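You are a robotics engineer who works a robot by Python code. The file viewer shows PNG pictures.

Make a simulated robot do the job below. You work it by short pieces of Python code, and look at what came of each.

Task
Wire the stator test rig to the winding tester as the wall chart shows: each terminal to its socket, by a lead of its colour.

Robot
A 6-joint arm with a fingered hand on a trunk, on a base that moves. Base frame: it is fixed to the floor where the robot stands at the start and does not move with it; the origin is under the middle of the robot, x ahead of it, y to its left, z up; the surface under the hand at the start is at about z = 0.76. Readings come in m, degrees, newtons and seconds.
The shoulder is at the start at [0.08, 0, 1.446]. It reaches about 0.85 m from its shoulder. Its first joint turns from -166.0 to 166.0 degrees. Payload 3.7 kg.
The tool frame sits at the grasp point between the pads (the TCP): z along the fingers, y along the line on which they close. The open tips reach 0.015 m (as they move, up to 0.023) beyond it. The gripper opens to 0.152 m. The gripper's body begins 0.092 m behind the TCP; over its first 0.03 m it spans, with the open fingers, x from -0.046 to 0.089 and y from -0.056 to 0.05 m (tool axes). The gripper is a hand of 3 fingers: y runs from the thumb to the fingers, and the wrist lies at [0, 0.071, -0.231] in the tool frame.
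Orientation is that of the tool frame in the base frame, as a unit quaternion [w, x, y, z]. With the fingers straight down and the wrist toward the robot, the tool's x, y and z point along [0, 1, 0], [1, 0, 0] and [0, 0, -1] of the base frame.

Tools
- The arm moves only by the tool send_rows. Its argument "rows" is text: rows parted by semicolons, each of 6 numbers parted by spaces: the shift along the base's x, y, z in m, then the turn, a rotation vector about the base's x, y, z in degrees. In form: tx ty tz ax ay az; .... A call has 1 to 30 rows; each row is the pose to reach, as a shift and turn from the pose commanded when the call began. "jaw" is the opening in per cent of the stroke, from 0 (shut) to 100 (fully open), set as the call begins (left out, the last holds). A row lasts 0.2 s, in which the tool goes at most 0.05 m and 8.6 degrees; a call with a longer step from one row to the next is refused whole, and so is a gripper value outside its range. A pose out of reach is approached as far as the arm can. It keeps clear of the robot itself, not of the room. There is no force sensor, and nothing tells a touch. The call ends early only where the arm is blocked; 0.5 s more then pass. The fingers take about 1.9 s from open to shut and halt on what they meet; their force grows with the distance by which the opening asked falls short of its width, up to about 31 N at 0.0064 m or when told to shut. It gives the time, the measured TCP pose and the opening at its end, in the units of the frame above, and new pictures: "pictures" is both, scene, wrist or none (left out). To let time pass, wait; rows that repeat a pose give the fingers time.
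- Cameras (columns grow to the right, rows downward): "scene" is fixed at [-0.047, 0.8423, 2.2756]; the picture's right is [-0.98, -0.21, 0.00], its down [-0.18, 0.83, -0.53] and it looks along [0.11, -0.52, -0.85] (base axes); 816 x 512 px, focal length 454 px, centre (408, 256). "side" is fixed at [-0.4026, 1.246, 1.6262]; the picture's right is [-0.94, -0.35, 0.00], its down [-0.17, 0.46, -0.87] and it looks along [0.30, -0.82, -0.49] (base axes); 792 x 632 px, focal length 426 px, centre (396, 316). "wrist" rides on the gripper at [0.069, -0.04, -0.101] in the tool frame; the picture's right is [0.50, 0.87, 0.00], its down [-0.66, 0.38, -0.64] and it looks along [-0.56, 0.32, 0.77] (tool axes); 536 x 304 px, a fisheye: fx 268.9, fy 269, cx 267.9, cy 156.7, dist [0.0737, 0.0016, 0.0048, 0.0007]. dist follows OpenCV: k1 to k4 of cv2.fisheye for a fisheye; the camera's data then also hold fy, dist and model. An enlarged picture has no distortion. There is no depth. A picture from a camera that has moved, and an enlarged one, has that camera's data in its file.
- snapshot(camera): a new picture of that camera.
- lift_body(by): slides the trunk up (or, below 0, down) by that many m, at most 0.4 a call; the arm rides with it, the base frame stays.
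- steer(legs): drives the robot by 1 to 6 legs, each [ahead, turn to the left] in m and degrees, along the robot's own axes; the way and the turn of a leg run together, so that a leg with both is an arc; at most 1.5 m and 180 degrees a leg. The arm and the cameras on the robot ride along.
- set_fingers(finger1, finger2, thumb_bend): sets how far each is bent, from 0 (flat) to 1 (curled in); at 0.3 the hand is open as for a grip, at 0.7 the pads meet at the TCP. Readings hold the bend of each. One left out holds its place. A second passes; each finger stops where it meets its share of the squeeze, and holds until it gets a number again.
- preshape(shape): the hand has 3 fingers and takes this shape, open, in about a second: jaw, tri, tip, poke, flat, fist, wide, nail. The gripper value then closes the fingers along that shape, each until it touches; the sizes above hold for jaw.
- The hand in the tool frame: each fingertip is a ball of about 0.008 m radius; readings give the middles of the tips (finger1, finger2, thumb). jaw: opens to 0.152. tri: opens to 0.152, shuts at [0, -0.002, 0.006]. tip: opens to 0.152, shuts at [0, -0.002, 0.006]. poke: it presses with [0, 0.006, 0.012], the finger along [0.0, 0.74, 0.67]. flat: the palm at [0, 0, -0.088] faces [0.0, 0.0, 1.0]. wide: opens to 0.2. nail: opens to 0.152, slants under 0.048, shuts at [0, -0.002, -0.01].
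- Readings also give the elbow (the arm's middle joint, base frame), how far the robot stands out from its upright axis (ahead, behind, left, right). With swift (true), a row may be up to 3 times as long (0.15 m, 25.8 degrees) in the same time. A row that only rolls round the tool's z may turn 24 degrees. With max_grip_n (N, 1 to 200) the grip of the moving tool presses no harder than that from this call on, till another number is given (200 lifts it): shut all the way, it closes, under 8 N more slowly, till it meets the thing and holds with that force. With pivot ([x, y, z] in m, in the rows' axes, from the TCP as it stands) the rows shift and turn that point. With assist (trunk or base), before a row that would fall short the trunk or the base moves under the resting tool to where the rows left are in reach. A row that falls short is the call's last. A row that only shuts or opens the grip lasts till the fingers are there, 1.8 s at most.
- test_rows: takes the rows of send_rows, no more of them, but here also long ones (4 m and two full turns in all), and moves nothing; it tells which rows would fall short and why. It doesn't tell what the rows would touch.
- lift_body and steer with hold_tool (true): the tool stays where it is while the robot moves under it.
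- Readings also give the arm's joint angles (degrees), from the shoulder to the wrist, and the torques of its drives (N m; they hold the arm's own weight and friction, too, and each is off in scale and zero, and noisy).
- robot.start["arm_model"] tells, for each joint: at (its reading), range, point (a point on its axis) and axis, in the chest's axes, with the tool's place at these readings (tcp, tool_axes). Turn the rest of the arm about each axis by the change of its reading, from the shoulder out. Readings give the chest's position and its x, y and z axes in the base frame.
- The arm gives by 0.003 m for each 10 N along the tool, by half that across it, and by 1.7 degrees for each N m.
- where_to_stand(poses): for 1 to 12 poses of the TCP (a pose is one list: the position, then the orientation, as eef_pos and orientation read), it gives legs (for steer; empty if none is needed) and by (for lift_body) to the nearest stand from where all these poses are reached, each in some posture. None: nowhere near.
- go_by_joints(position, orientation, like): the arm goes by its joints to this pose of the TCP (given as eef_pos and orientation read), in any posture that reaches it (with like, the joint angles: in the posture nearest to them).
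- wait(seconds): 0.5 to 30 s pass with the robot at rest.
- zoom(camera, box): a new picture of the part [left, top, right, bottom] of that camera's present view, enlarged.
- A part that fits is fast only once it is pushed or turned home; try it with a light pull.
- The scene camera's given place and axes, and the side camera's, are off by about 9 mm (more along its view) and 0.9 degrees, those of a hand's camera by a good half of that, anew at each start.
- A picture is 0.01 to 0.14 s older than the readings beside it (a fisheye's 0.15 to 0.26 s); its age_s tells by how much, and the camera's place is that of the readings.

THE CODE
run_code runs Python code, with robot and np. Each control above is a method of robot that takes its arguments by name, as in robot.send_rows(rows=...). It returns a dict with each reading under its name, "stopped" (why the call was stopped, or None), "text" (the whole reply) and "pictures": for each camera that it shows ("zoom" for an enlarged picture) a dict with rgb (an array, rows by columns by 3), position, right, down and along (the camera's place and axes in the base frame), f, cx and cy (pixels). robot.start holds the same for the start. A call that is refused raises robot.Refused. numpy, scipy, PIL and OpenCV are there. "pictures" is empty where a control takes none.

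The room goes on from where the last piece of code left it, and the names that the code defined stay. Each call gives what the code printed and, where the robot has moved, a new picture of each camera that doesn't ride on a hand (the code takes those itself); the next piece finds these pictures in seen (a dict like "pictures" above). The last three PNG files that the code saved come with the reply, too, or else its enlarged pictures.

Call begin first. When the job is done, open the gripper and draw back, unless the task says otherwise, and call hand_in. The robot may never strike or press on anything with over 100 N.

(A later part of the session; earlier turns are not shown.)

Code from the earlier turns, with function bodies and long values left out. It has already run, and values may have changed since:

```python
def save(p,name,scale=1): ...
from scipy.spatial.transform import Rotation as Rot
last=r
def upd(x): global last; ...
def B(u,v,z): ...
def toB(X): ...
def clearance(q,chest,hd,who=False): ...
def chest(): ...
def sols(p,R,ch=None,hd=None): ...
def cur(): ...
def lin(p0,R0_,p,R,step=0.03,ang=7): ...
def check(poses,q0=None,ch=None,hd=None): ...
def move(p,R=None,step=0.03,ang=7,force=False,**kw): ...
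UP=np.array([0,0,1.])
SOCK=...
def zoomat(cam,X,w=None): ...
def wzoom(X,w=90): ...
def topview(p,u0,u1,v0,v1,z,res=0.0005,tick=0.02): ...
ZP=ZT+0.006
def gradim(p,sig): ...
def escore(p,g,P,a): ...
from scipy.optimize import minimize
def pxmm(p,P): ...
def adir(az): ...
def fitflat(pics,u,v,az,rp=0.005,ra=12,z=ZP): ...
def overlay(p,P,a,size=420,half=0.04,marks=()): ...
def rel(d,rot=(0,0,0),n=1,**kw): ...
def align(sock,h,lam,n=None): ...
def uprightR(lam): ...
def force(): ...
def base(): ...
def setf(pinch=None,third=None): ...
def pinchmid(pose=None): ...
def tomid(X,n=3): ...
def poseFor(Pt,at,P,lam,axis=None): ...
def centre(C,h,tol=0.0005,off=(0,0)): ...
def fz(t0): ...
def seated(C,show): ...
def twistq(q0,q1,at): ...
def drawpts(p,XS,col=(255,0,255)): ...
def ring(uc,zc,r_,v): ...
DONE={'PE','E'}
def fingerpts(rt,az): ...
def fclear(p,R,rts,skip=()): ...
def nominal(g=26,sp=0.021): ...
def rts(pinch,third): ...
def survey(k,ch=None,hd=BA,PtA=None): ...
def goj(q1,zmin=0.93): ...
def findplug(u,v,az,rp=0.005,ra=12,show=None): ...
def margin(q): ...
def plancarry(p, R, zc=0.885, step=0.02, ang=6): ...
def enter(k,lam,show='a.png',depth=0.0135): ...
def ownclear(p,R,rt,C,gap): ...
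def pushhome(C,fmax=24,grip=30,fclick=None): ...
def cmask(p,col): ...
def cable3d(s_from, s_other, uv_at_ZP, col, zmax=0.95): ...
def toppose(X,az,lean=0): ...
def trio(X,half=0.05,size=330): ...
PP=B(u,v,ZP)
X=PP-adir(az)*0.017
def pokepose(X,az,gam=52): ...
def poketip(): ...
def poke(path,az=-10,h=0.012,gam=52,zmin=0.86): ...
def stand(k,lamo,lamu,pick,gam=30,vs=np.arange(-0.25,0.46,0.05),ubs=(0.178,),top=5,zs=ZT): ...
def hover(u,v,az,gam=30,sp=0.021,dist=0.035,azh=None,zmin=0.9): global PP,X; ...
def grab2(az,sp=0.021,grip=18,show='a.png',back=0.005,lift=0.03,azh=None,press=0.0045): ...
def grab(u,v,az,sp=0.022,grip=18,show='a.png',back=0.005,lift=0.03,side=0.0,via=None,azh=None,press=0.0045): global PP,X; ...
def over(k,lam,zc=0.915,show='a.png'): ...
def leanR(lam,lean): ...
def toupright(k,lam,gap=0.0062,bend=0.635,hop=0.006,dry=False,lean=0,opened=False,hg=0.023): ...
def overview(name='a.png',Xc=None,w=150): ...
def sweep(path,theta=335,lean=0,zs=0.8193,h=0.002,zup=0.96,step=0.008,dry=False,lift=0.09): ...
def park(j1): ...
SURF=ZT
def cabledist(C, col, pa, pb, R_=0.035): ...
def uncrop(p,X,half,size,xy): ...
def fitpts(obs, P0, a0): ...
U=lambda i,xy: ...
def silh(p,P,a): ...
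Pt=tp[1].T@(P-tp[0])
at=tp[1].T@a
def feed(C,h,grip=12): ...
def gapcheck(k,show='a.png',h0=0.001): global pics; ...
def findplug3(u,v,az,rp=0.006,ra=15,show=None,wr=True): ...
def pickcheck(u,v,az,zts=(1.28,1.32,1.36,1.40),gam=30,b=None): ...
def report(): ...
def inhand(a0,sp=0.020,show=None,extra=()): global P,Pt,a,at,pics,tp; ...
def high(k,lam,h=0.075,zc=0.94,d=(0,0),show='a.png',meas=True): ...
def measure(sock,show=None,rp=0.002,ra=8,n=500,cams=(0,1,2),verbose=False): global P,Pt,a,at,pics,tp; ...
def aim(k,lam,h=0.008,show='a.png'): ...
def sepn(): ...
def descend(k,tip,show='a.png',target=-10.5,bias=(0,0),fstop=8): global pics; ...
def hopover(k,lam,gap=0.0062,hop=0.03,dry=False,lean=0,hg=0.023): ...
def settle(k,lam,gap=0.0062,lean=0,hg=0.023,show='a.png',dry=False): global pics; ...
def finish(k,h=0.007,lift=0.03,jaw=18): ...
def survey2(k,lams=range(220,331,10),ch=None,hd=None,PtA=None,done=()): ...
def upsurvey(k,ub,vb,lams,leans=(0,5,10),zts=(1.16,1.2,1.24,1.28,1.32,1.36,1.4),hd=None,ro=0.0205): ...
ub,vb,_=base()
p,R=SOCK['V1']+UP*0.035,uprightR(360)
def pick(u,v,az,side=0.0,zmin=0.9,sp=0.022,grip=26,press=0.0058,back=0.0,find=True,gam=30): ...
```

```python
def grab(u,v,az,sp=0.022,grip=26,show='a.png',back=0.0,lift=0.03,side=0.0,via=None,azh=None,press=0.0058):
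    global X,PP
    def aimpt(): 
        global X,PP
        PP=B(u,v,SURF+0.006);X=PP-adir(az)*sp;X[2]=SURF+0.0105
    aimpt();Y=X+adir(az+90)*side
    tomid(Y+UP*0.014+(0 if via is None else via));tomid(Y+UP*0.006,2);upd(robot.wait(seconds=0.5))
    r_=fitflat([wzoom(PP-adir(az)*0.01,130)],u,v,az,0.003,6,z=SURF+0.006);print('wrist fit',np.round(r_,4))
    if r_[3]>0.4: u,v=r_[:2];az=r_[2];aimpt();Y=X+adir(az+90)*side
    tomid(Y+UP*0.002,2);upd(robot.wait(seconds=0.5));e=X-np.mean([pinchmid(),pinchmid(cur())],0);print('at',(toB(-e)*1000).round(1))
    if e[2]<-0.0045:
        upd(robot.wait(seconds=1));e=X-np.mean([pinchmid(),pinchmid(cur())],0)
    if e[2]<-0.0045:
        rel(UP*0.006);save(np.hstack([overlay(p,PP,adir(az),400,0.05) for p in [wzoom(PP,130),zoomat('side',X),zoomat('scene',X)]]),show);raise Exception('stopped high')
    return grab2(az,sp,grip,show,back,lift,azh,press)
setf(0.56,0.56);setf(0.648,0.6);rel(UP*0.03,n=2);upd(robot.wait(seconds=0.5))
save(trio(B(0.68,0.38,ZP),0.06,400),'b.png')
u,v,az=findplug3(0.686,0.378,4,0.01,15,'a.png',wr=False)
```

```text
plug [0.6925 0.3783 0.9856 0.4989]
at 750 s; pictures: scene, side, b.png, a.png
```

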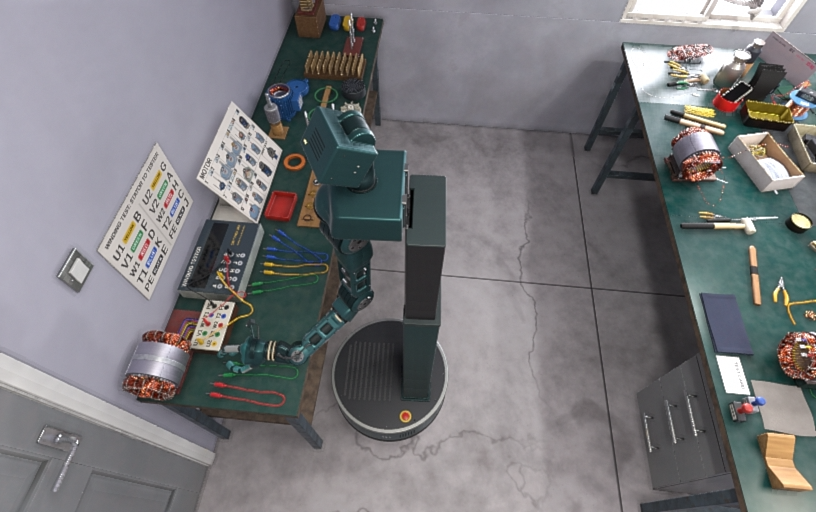

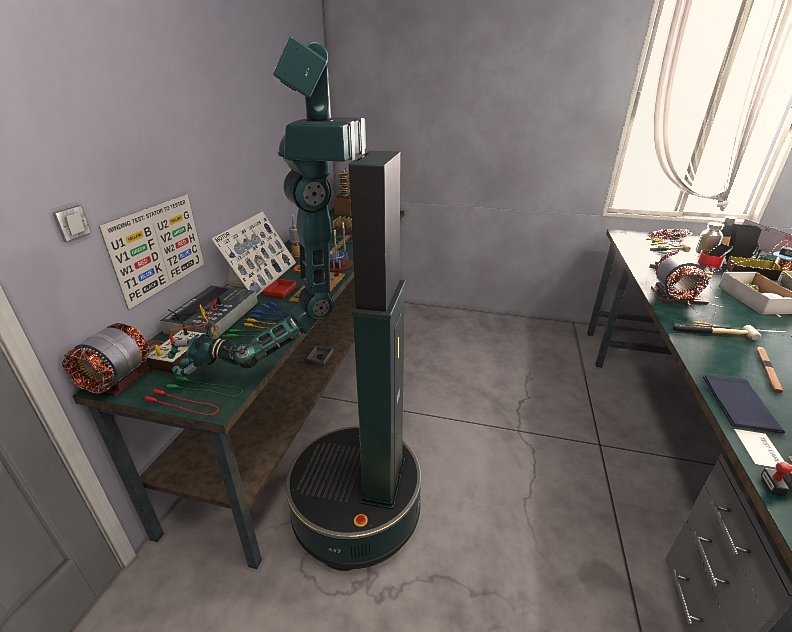

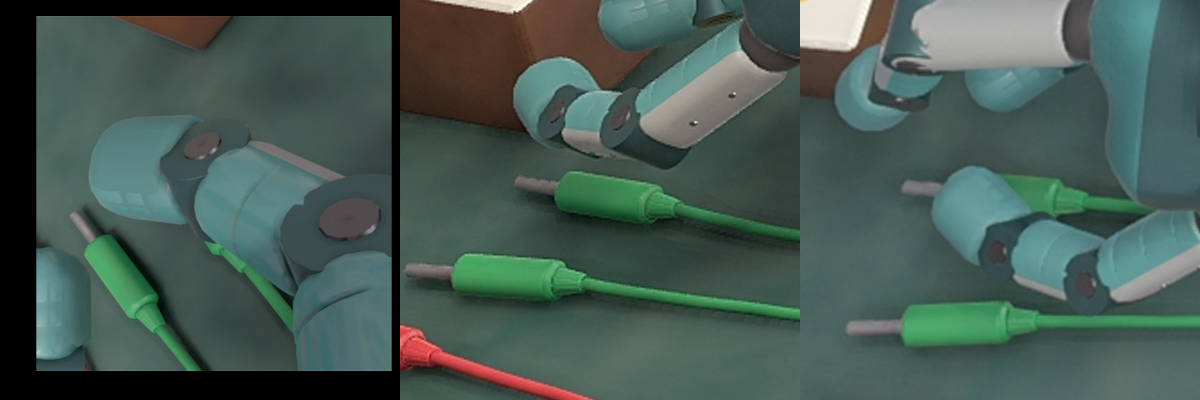

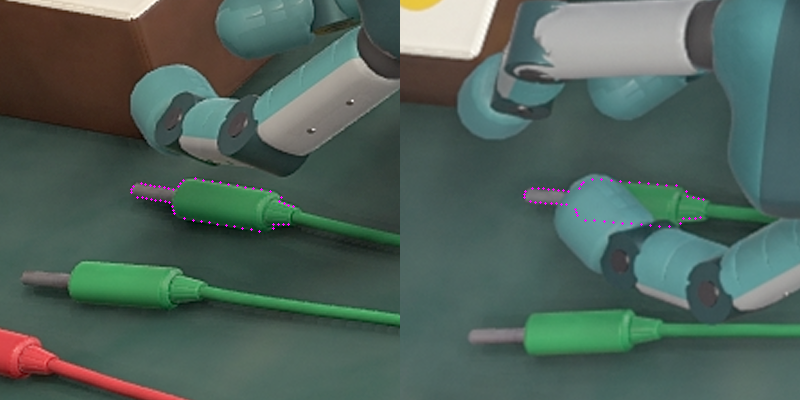

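```python
hover(u,v,az,30,zmin=0.8);off=grab(u,v,az,sp=0.021)
```

```text
hover q [-43.1, -0.5, 0.0, 64.5, -123.5, -56.9, -49.9]
wrist fit [0.6911 0.3788 0.8967 0.5726]
at [-1.  -0.5  2.4]
down [0.1 1.3 0.5]
[0.67, 0.66, 0.6] [ 4.3  1.1 -1.4]
[0.68, 0.65, 0.6] [[0.0101, 0.0051, 0.0084], [-0.0141, 0.0078, 0.008], [0.0, -0.0277, 0.0057]]
inhand sc 0.52 gamma 28.8 yaw -7.0 sp 20.2 off 3.7 side 0.5
at 762 s; pictures: scene, side, a.png
```

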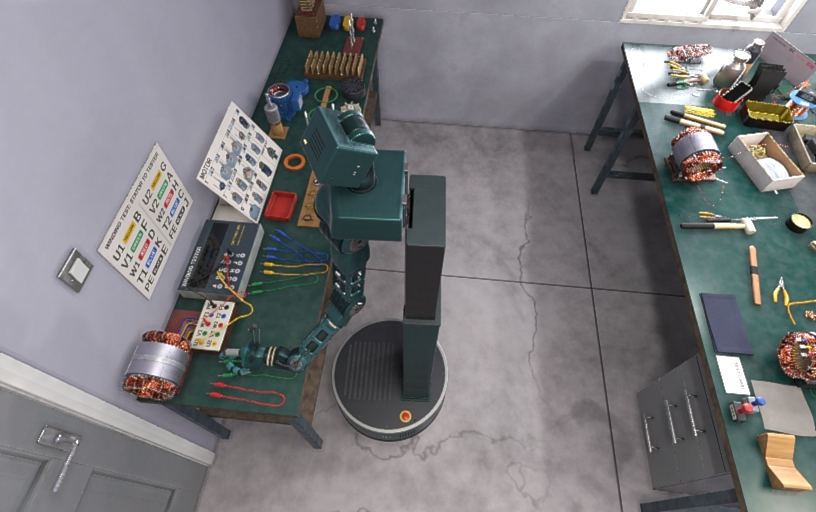

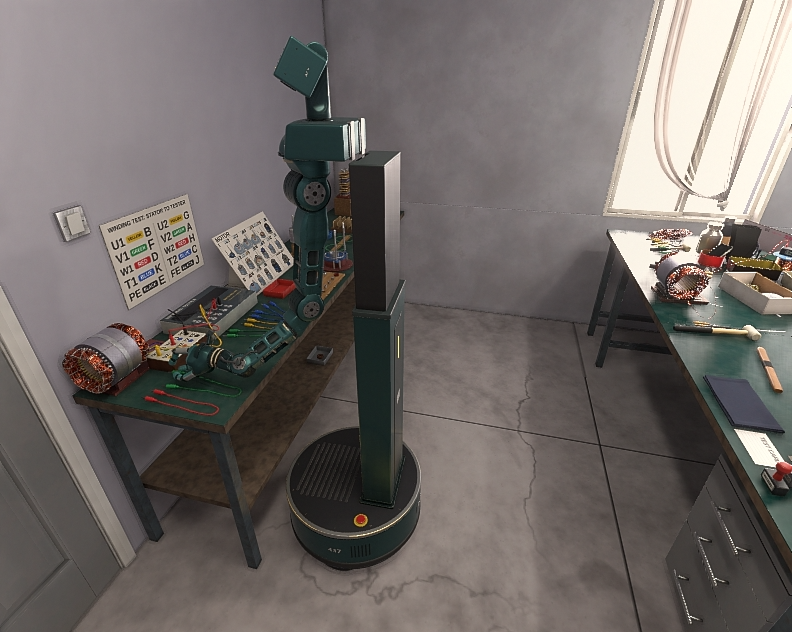

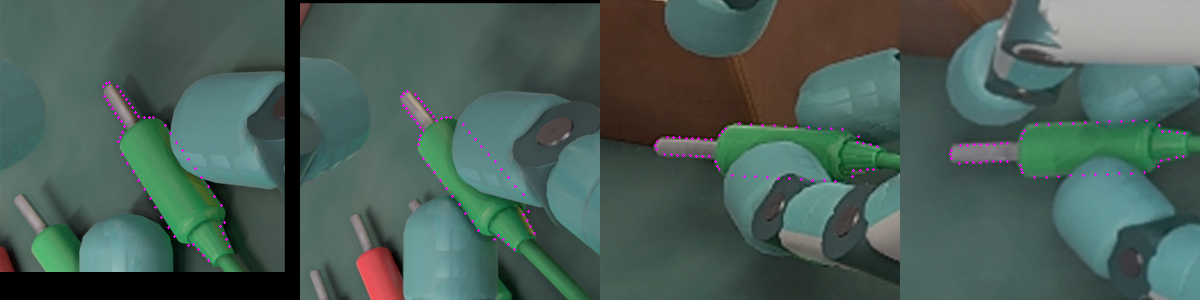

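```python
setf(None,0.64)
def rtnow(): return [float(np.hypot(*f[:2])) for f in last['fingertips']]
def lamscan(k,lams):
    for lam in lams:
        p,R=poseFor(Pt,at,SOCK[k]+UP*0.0065,lam);print(lam,fclear(p,R,rtnow(),[k]),fclear(p+UP*0.002,R,[0.0205]*3,[k]),[round(margin(q)) for q in sols(p,R)],[round(margin(q)) for q in sols(p+UP*0.06,R)])
lamscan('V1',range(220,246,4))
```

```text
220 (4.8, 'W1') (6.6, 'W1') [12] []
224 (5.1, 'rig') (6.9, 'rig') [14] []
228 (5.1, 'rig') (6.9, 'rig') [15] [1]
232 (5.1, 'rig') (6.6, 'W1') [17] [2]
236 (4.3, 'W1') (4.4, 'W1') [19] [4]
240 (2.1, 'W1') (2.2, 'W1') [15] [6]
244 (-0.1, 'W1') (-0.1, 'W1') [10] [7]
at 763 s; pictures: scene, side
```

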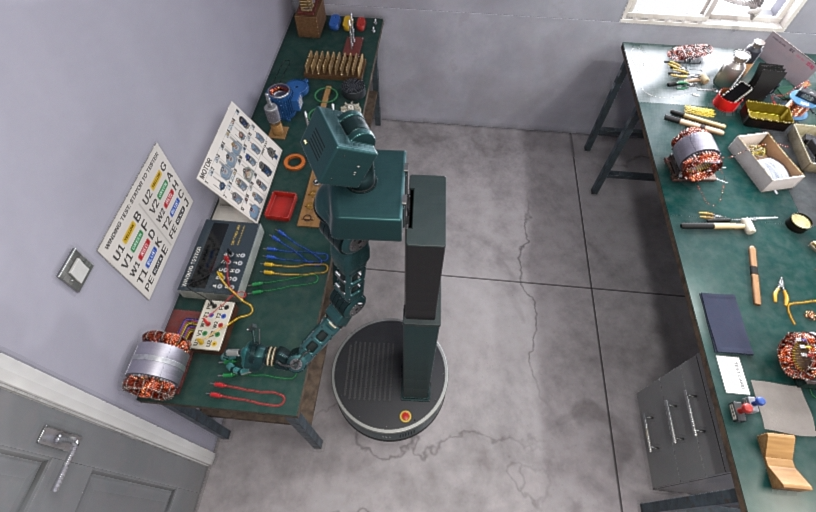

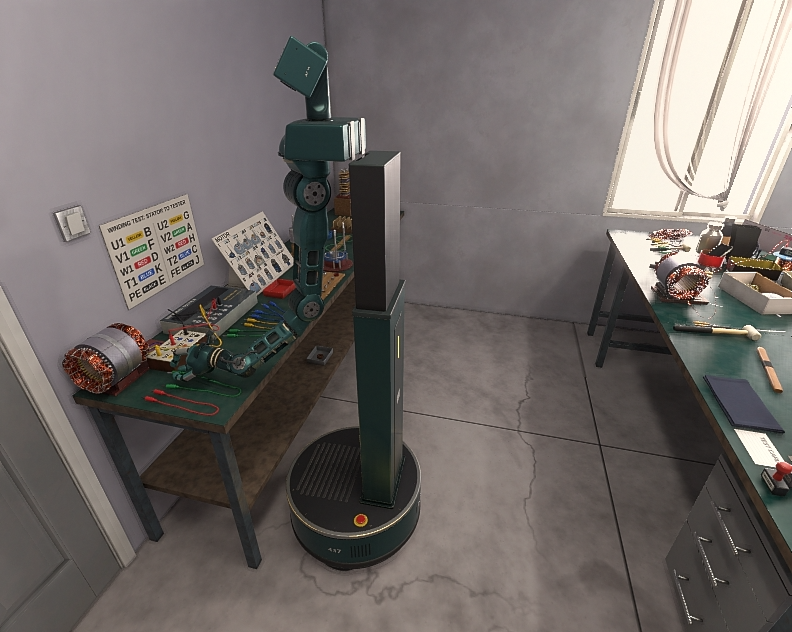

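```python
high('V1',240,0.042,0.905,(0,0),'b.png')
align('V1',0.028,232);measure('V1',rp=0.002,ra=5)
tip=aim('V1',232);report()
s1,s2=overview('b.png',B(0.75,0.29,0.82),130)
```

```text
carry twist 94 {'ok': np.True_, 'margin': np.float64(3.9), 'clear': (0.0713318681192539, 'table', 0), 'jump': 8, 'q': array([  -1.1,   44.6,    0. ,   51.7,   -6.5, -107.9,  -62. ])}
path clear (21.8, 'W1')
[0.68, 0.64, 0.64] [-1.4, 44.2, 0.0, 52.1, -7.2, -107.9, -62.0]
V1 tip [ 2.1 -0.  38.6] tilt [2.2 1.3] sc 0.35 moved 3.0mm 3.0deg [1, 7, 7] [0.68, 0.64, 0.64]
gamma 26.0 yaw -8.2 sp 20.5 off 4.3 side 1.2
V1 tip [ 0.2  0.5 27.3] tilt [-0.1 -0.4] sc 0.36 moved 1.7mm 0.6deg [2, 7, 6] [0.68, 0.64, 0.64]
V1 tip [0.1 0.3 8.9] tilt [0.9 0.4] sc 0.27 moved 1.1mm 1.1deg [2, 6, 5] [0.68, 0.64, 0.64]
gamma 25.7 yaw -8.9 sp 19.9 off 3.5 side 0.9
at 775 s; pictures: scene, side, a.png, b.png
```

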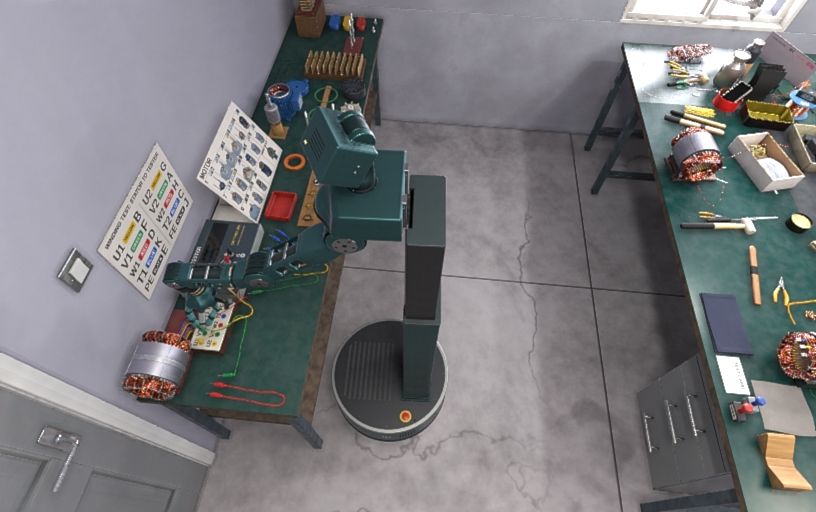

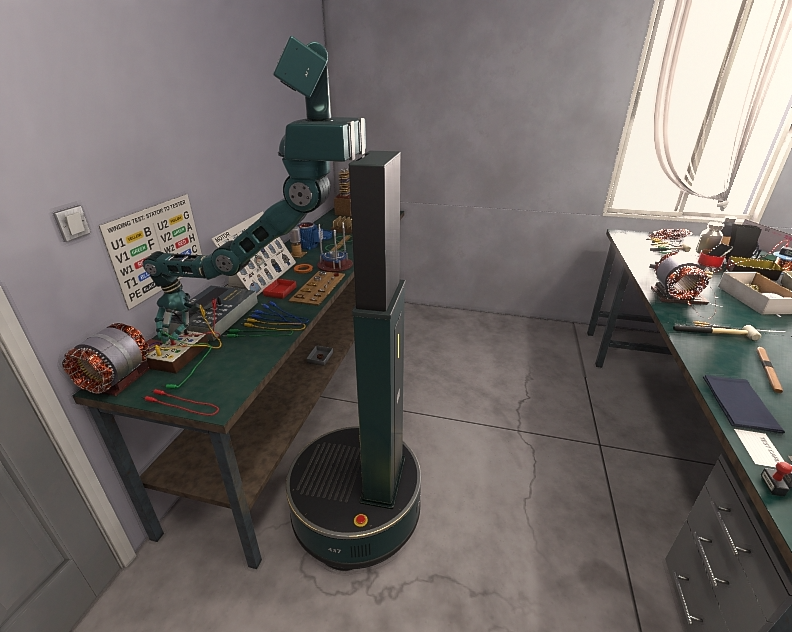

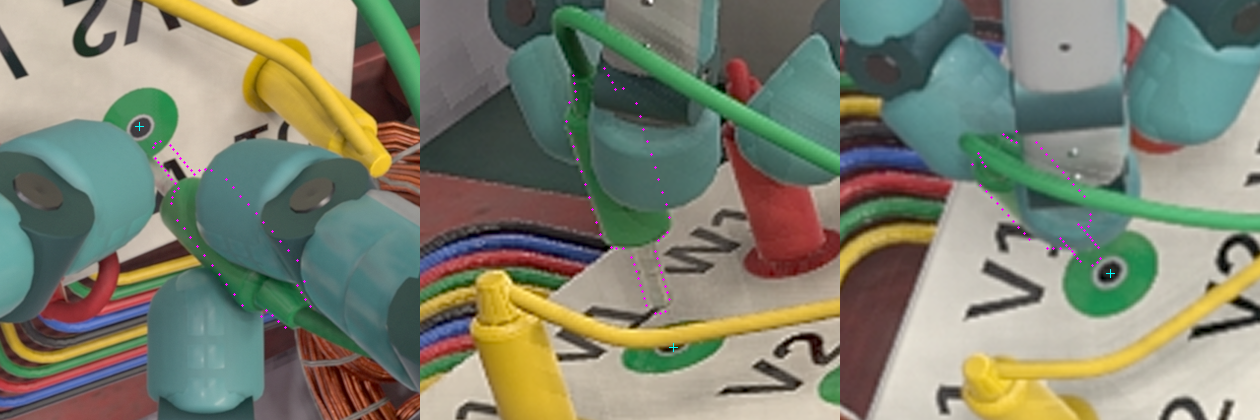

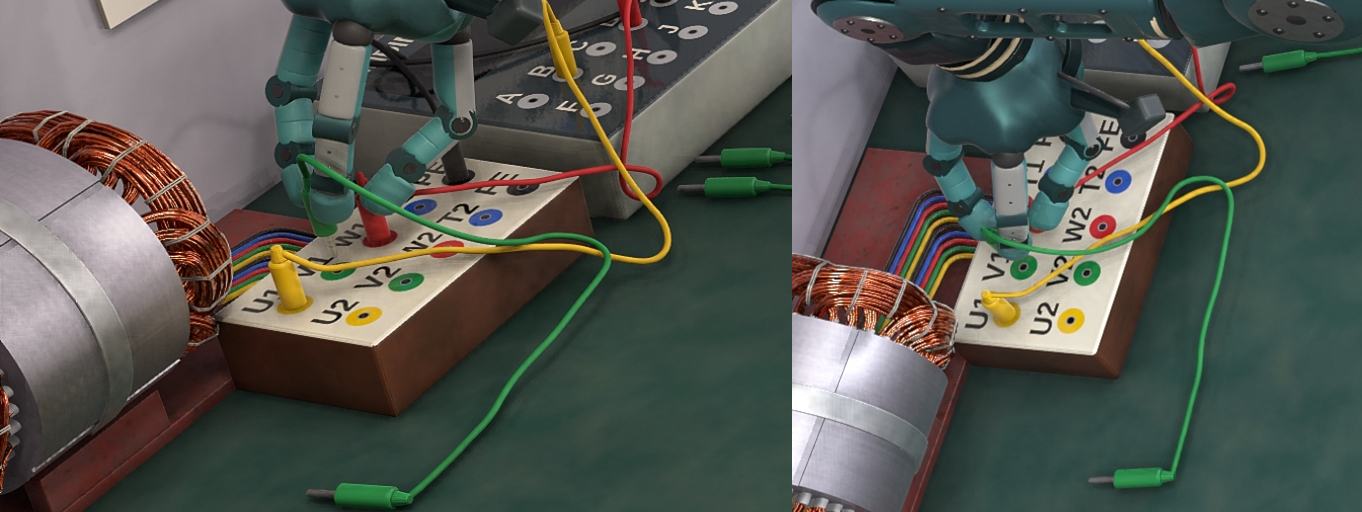

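```python
h=descend('V1',tip)
```

```text
descend ['0.6/5.7N/21.7', '-5.7/-1.7N/15.3']
gap 9.5 [-0.7 -2.3] 0.2
at 779 s; pictures: scene, side, a.png
```

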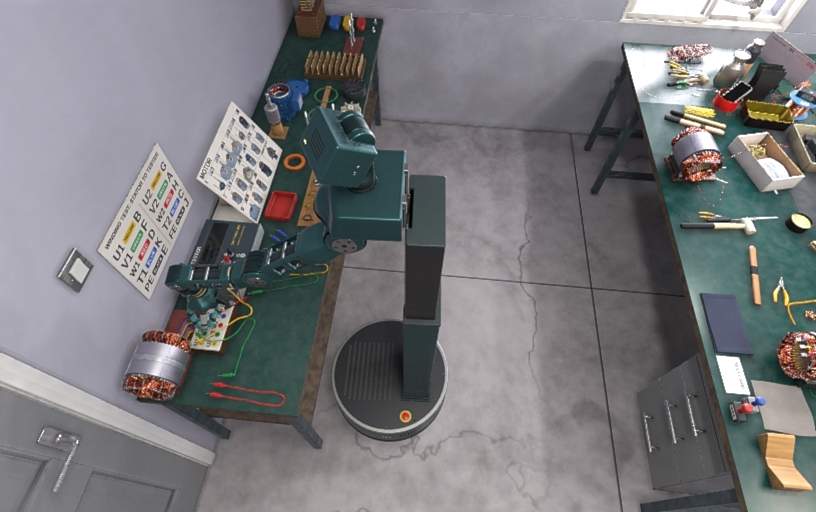

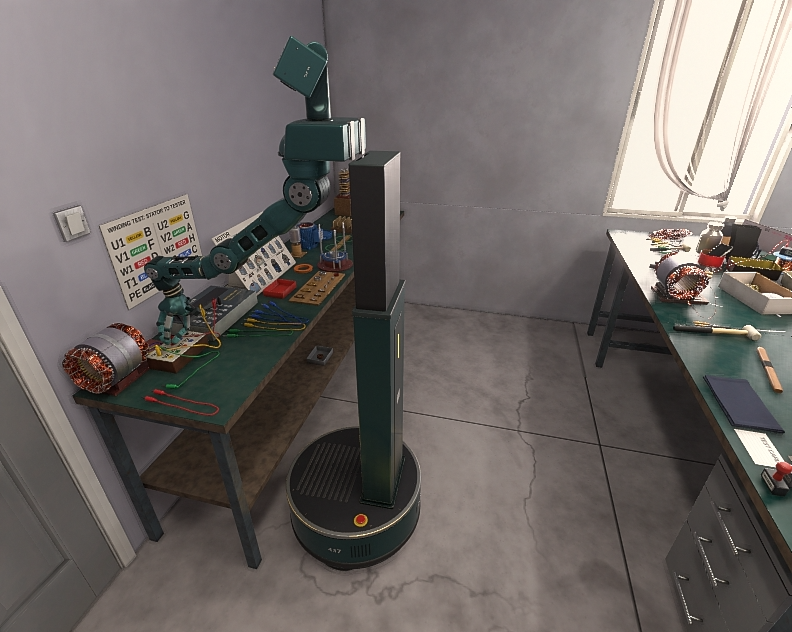

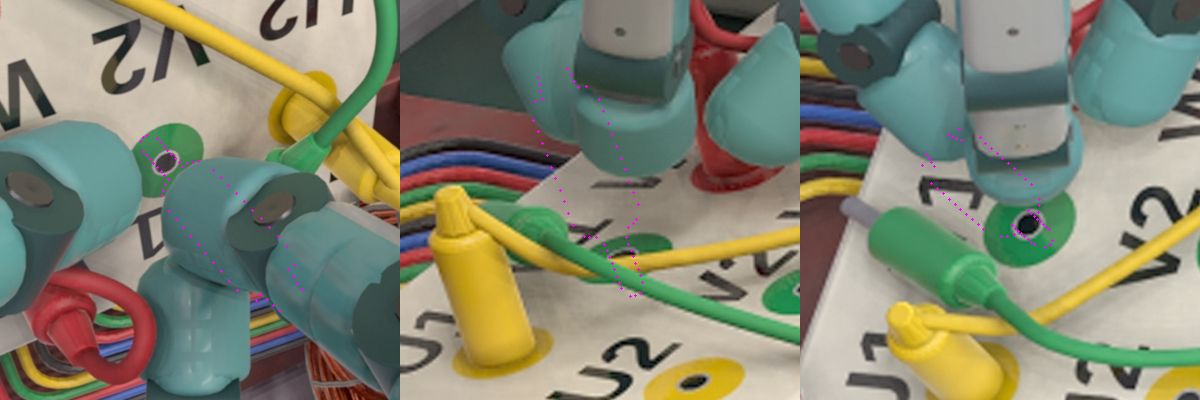

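```python
rel([0,0,0.03],n=3);upd(robot.lift_body(by=0.04));rel(B(-0.04,-0.03,0.0),n=3);upd(robot.wait(seconds=0.5));park(-50)
s1,s2=overview('a.png',B(0.75,0.29,0.82),110)
save(topview(s2,0.6,0.86,0.1,0.46,0.815,0.0004),'b.png')
```

```text
!! None ['out of reach, approached as far as the arm can: row 3 (row 3: joint 5 at its end (1 is at the shoulder); short by 0.007 m and 0.0 degrees)']
at 786 s; pictures: scene, side, a.png, b.png
```

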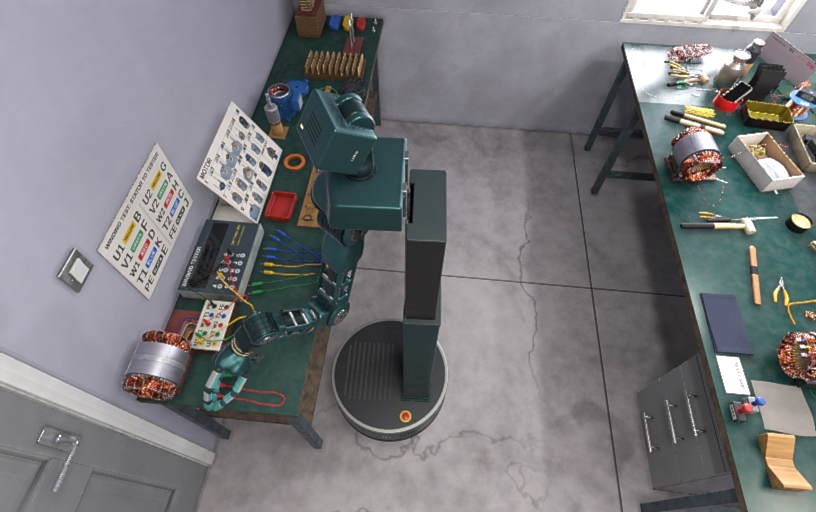

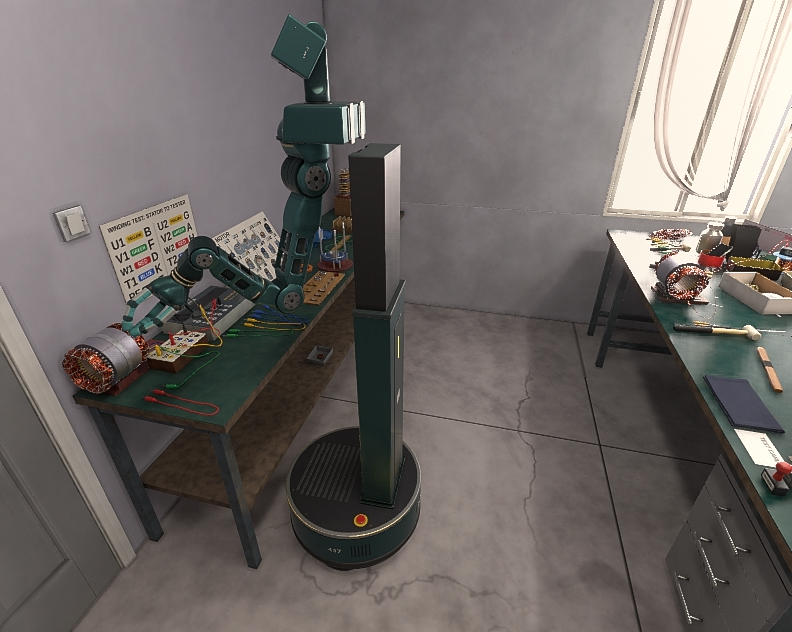

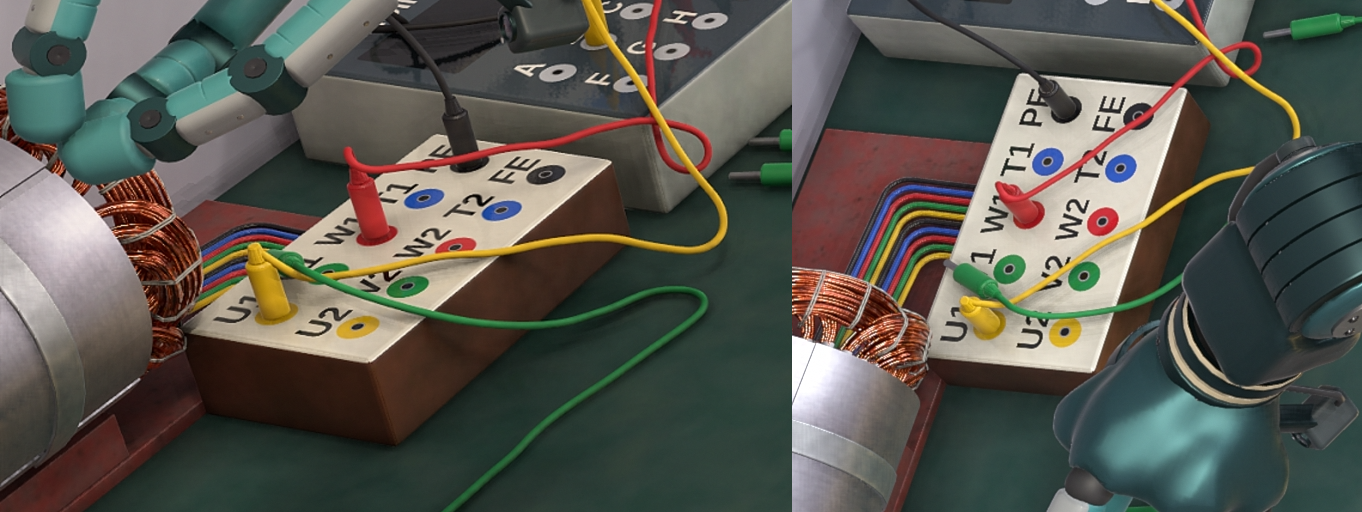

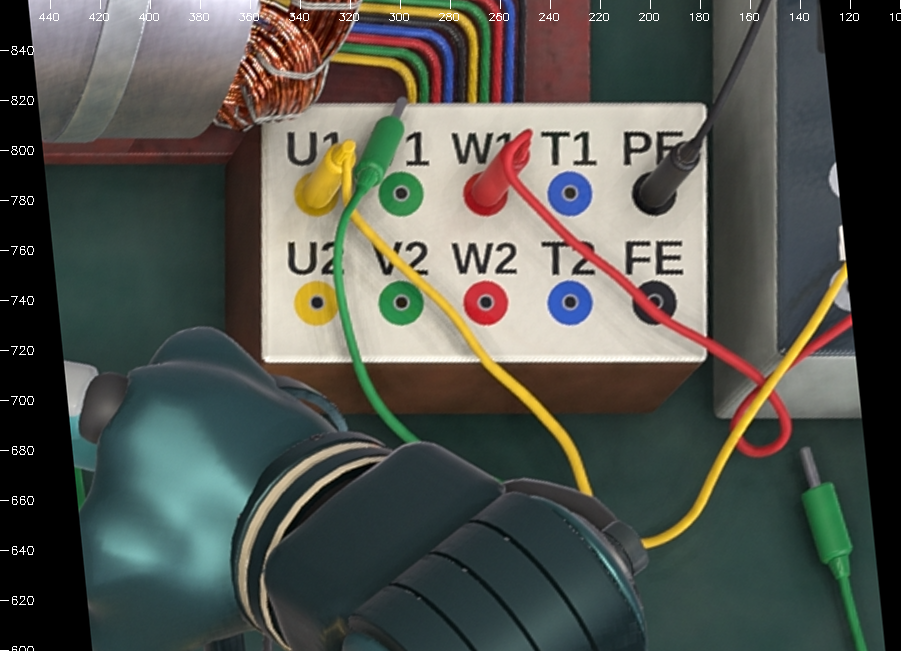

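```python
upd(robot.lift_body(by=-0.035))
setf(0.56,0.56);setf(0.648,0.6)
Xc=B(0.696,0.42,ZP);ps=[zoomat('side',Xc)];r_=fitflat(ps,0.696,0.42,8,0.008,15);print(r_)
u,v,az=r_[:3];pickcheck(u,v,az,zts=(1.33,1.355))
hover(u,v,az,30,zmin=0.9)
u,v,az=findplug3(u,v,az,0.004,8,'a.png',wr=False);n2=findplug(0.717,0.451,0)
```

```text
(np.float64(0.6974195666370955), np.float64(0.42046724903930655), np.float64(9.171578754270584), np.float64(0.6065143211523428))
1.33 [[([-42, 3, 0, 58, -133, -52, -41], 28, 0.027), ([-42, 3, 0, 58, 47, 52, 139], 3, 0.027)], [([-42, -3, 0, 80, -121, -42, -58], 22, 0.087), ([-42, -3, 0, 80, 59, 42, 122], 13, 0.087)]]
1.355 [[([-42, 7, 0, 45, -137, -58, -33], 25, 0.027)], [([-42, -1, 0, 72, -126, -46, -51], 24, 0.087), ([-42, -1, 0, 72, 54, 46, 129], 9, 0.087)]]
hover q [-42.3, 1.5, 0.0, 61.3, -132.3, -50.8, -42.2]
plug [0.6973 0.4206 8.4133 0.4495]
plug [ 0.7152  0.4511 -3.5253  0.6106]
at 796 s; pictures: scene, side, a.png
```

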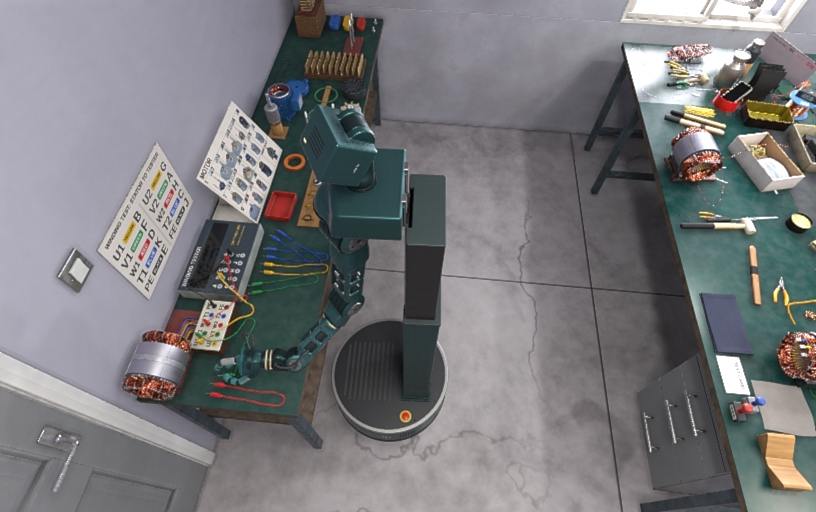

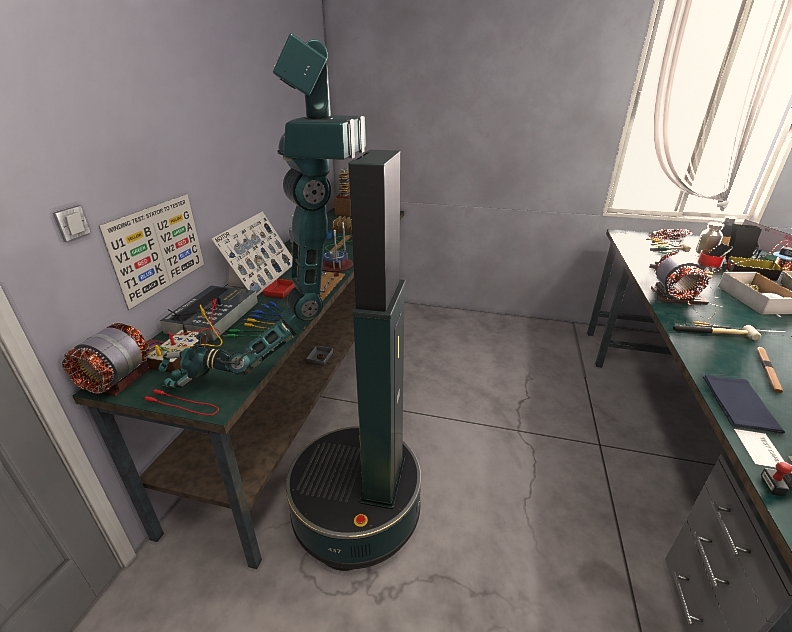

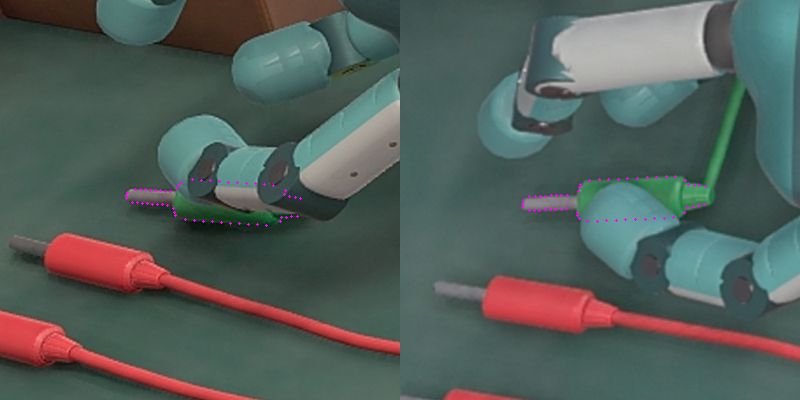

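```python
off=grab(u,v,az,sp=0.021)
```

```text
wrist fit [0.6971 0.4219 9.0442 0.5234]
at [-0.4  1.2  1.3]
down [ 0.2 -1.3 -0.4]
[0.67, 0.66, 0.61] [1.8 1.2 0.2]
[0.69, 0.65, 0.61] [[0.0085, 0.0052, 0.0078], [-0.0126, 0.0079, 0.0098], [0.0, -0.0269, 0.0061]]
inhand sc 0.33 gamma 25.0 yaw 4.8 sp 21.0 off 3.8 side 1.3
at 806 s; pictures: scene, side, a.png
```

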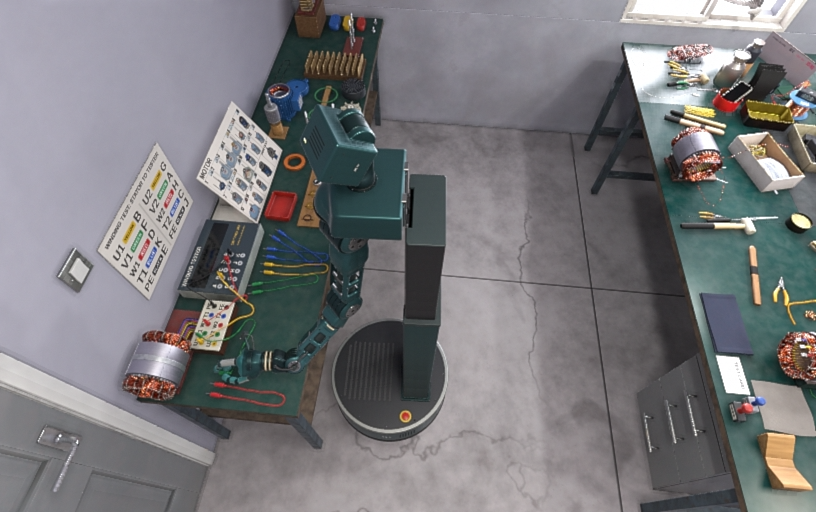

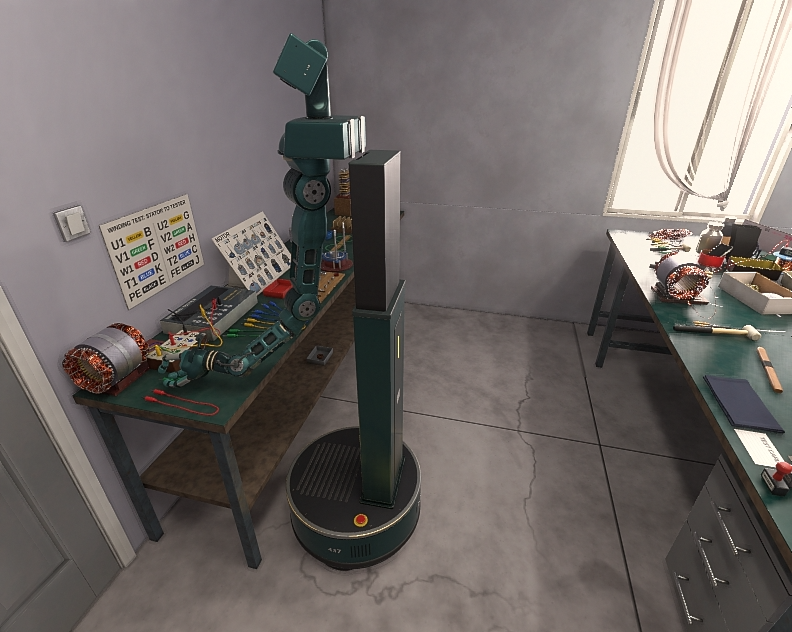

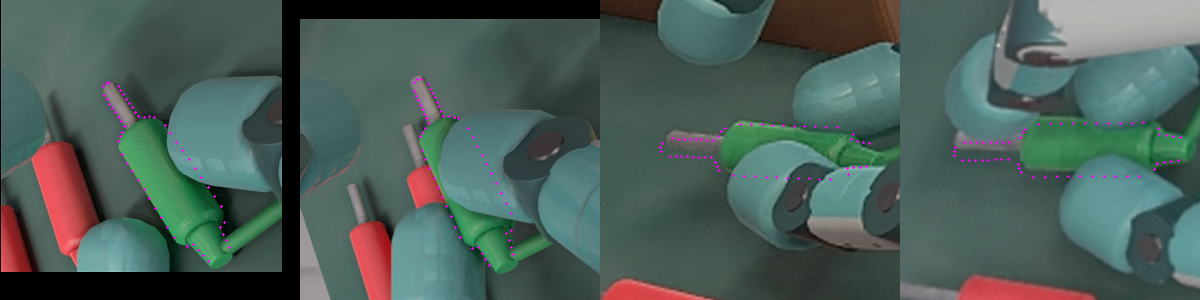

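```python
def fitgen(pics,par,rng,prior=None,n=1500,wts=None,top=8):
    rng=np.array(rng,float);P0,_=par(rng*0);wts=wts or [1]*len(pics);rs=np.random.RandomState(0)
    def cost(gs):
        return lambda y:-sum(w*escore(p,g,*par(y*rng)) for p,g,w in zip(pics,gs,wts))/sum(wts)+(0.01*(y**2).sum() if prior is None else prior(y))
    f=cost([gradim(p,max(1.0,0.7*pxmm(p,P0))) for p in pics]);Y=np.r_[np.zeros((1,len(rng))),rs.uniform(-1,1,(n,len(rng)))];c=np.array([f(y) for y in Y])
    # a few rounds of resampling round the best candidates
    for sg in (0.25,0.15):
        E=Y[np.argsort(c)[:20]];Y2=E[rs.randint(0,20,n//3)]+rs.normal(0,sg,(n//3,len(rng)));Y=np.r_[Y,Y2];c=np.r_[c,[f(y) for y in Y2]]
    f2=cost([gradim(p,max(0.8,0.25*pxmm(p,P0))) for p in pics]);best=None;starts=[]
    for i in np.argsort(c):
        if all(np.abs(Y[i]-s_).max()>0.25 for s_ in starts): starts.append(Y[i])
        if len(starts)>=top: break
    for y in starts:
        for ff,st in((f,0.15),(f2,0.05)):
            o=minimize(ff,y,method='Nelder-Mead',options=dict(initial_simplex=np.r_[[y],y+st*np.eye(len(y))],xatol=0.003,fatol=1e-4,maxfev=400));y=o.x
        if best is None or o.fun<best.fun: best=o
    return best.x*rng,-best.fun
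import time;t_=time.time();inhand(adir(az),0.019,'a.png');print(time.time()-t_)
p0,R0_=cur();ch,hd=chest()
for tgt in [(0.70,0.36,1.2),(0.68,0.38,1.3),(0.62,0.42,1.3),(0.62,0.42,1.2)]:
    for zt in (1.355,1.47):
        print(tgt,zt,[(q.round().astype(int).tolist(),round(margin(q))) for q in sols(B(*tgt),R0_,np.r_[ch[:2],zt],hd)])
```

```text
inhand sc 0.40 gamma 27.6 yaw 6.1 sp 20.1 off 3.7 side 1.8
18.971582412719727
(0.7, 0.36, 1.2) 1.355 [([-29, 13, 0, 143, -26, -58, -170], 2)]
(0.7, 0.36, 1.2) 1.47 [([-29, -3, 0, 129, -42, -33, -147], 15), ([-29, -3, 0, 129, 138, 33, 33], 15)]
(0.68, 0.38, 1.3) 1.355 []
(0.68, 0.38, 1.3) 1.47 [([-35, 9, 0, 143, -34, -56, -165], 4)]
(0.62, 0.42, 1.3) 1.355 []
(0.62, 0.42, 1.3) 1.47 [([-52, 8, 0, 145, -53, -62, -159], 2)]
(0.62, 0.42, 1.2) 1.355 [([-52, 11, 0, 147, -51, -65, -163], 0)]
(0.62, 0.42, 1.2) 1.47 [([-52, -6, 0, 132, -69, -49, -131], 15), ([-52, -6, 0, 132, 111, 49, 49], 6)]
at 806 s; pictures: a.png
```

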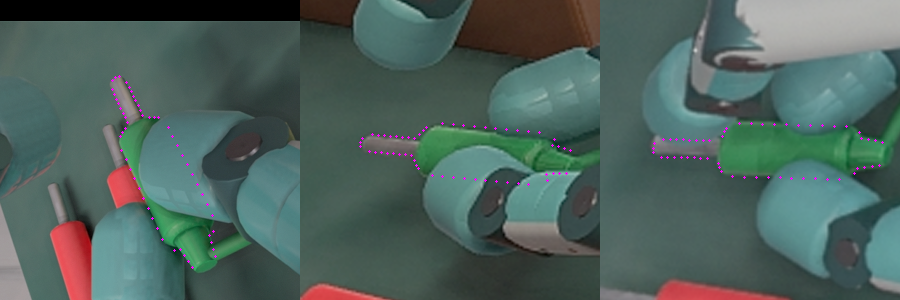

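```python
upd(robot.lift_body(by=0.115));upd(robot.wait(seconds=0.5));Rpick=cur()[1];side_=adir(az+90)
Rup=Rot.from_rotvec(side_*np.radians(-15)).as_matrix()@Rpick;print(Rup[:,2])
move(B(0.74,0.34,1.15),Rup,step=0.02);upd(robot.wait(seconds=0.5))
s1=zoomat('side',B(0.74,0.33,0.98),240);im1=s1['rgb']
print(check(lin(*cur(),B(0.76,0.325,1.31),Rup)))
save(im1,'a.png')
```

```text
[ 0.9301  0.2594 -0.26  ]
{'ok': np.True_, 'margin': np.float64(8.6), 'clear': (0.2574975174434719, 'wall', 0), 'jump': 30, 'q': array([ -16.5,    7.2,    0. ,  129.3,  -22.9,  -22.9, -163.4])}
at 812 s; pictures: scene, side, a.png
```

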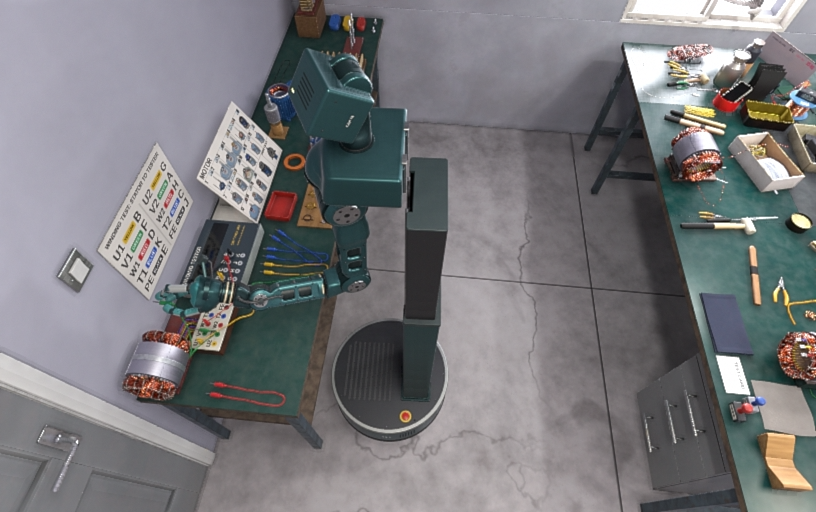

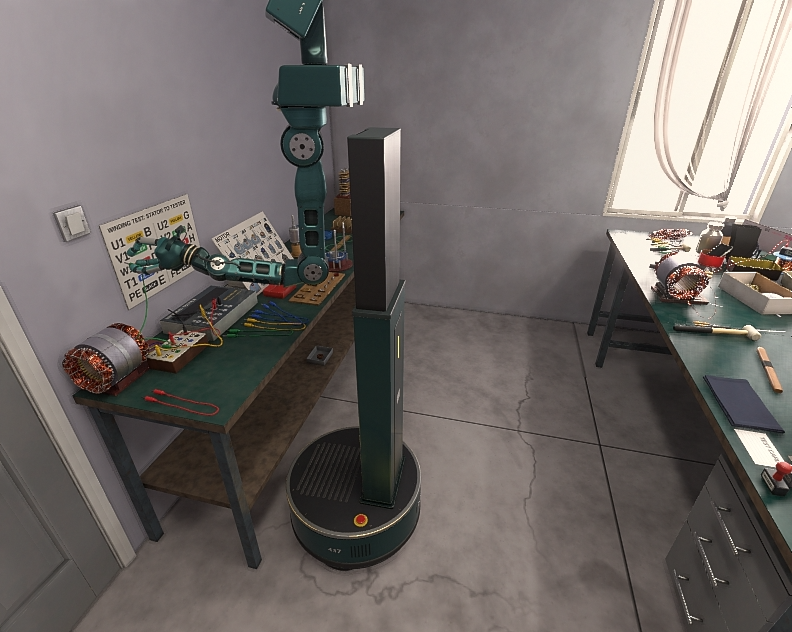

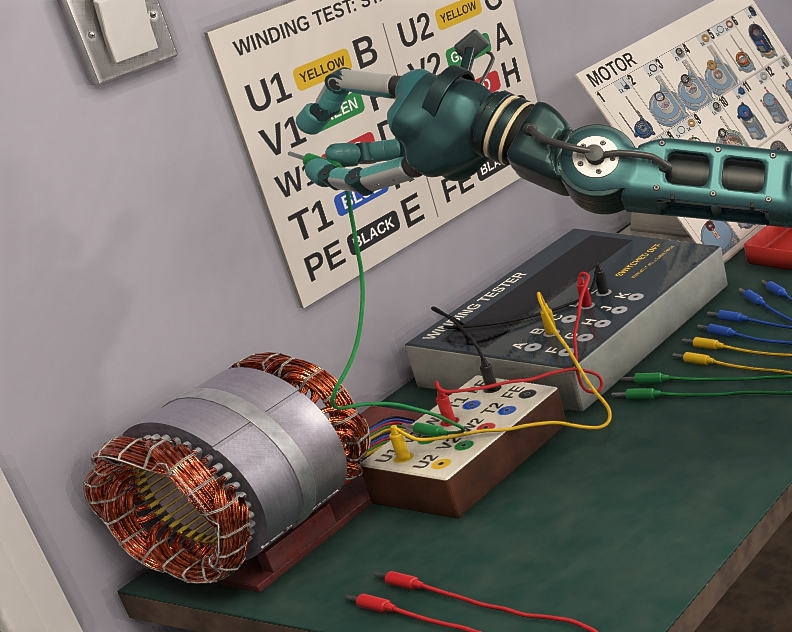

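```python
move(B(0.765,0.31,1.27),Rup,step=0.012);move(B(0.76,0.315,1.335),Rup,step=0.01);upd(robot.wait(seconds=1))
s1=zoomat('side',B(0.74,0.33,0.98),240);save(s1['rgb'],'a.png');print(last['bend'],last['joint angles'])
```

```text
[0.69, 0.65, 0.61] [-14.7, 9.9, 0.0, 133.1, -15.0, -28.6, -170.7]
at 818 s; pictures: scene, side, a.png
```

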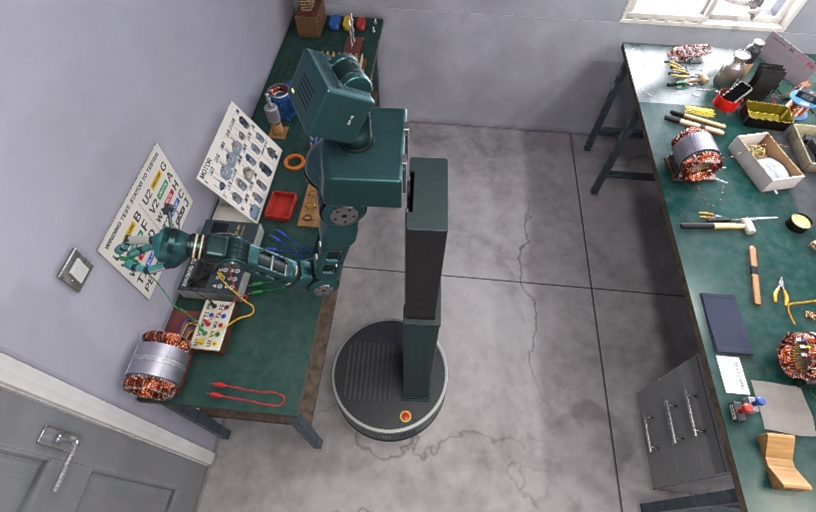

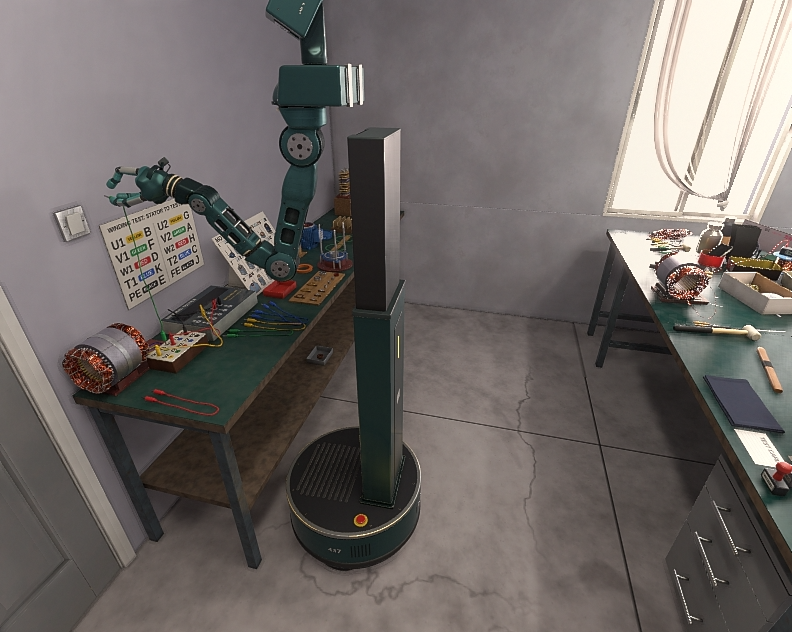

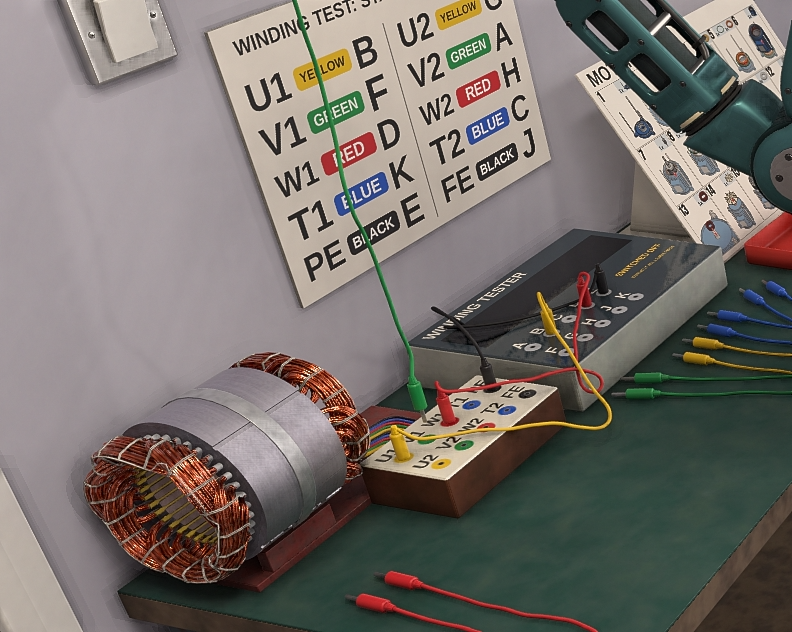

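```python
move(B(0.735,0.36,1.335),Rup,step=0.008);move(B(0.70,0.385,1.32),Rup,step=0.008);upd(robot.wait(seconds=1.5))
move(B(0.695,0.385,1.255),Rup,step=0.01);upd(robot.wait(seconds=1.5))
im1=zoomat('side',B(0.68,0.38,0.8),130)['rgb']
move(B(0.675,0.375,1.235),Rup,step=0.008);move(B(0.63,0.35,1.19),Rup,step=0.008);upd(robot.wait(seconds=0.5))
im2=zoomat('side',B(0.68,0.38,0.8),130)['rgb'];save(np.hstack([im1,im2]),'a.png');print(last['bend'],last['joint angles'])
```

```text
[0.71, 0.68, 0.61] [-38.4, -19.2, 0.0, 126.3, -110.4, -30.4, -81.9]
at 832 s; pictures: scene, side, a.png
```

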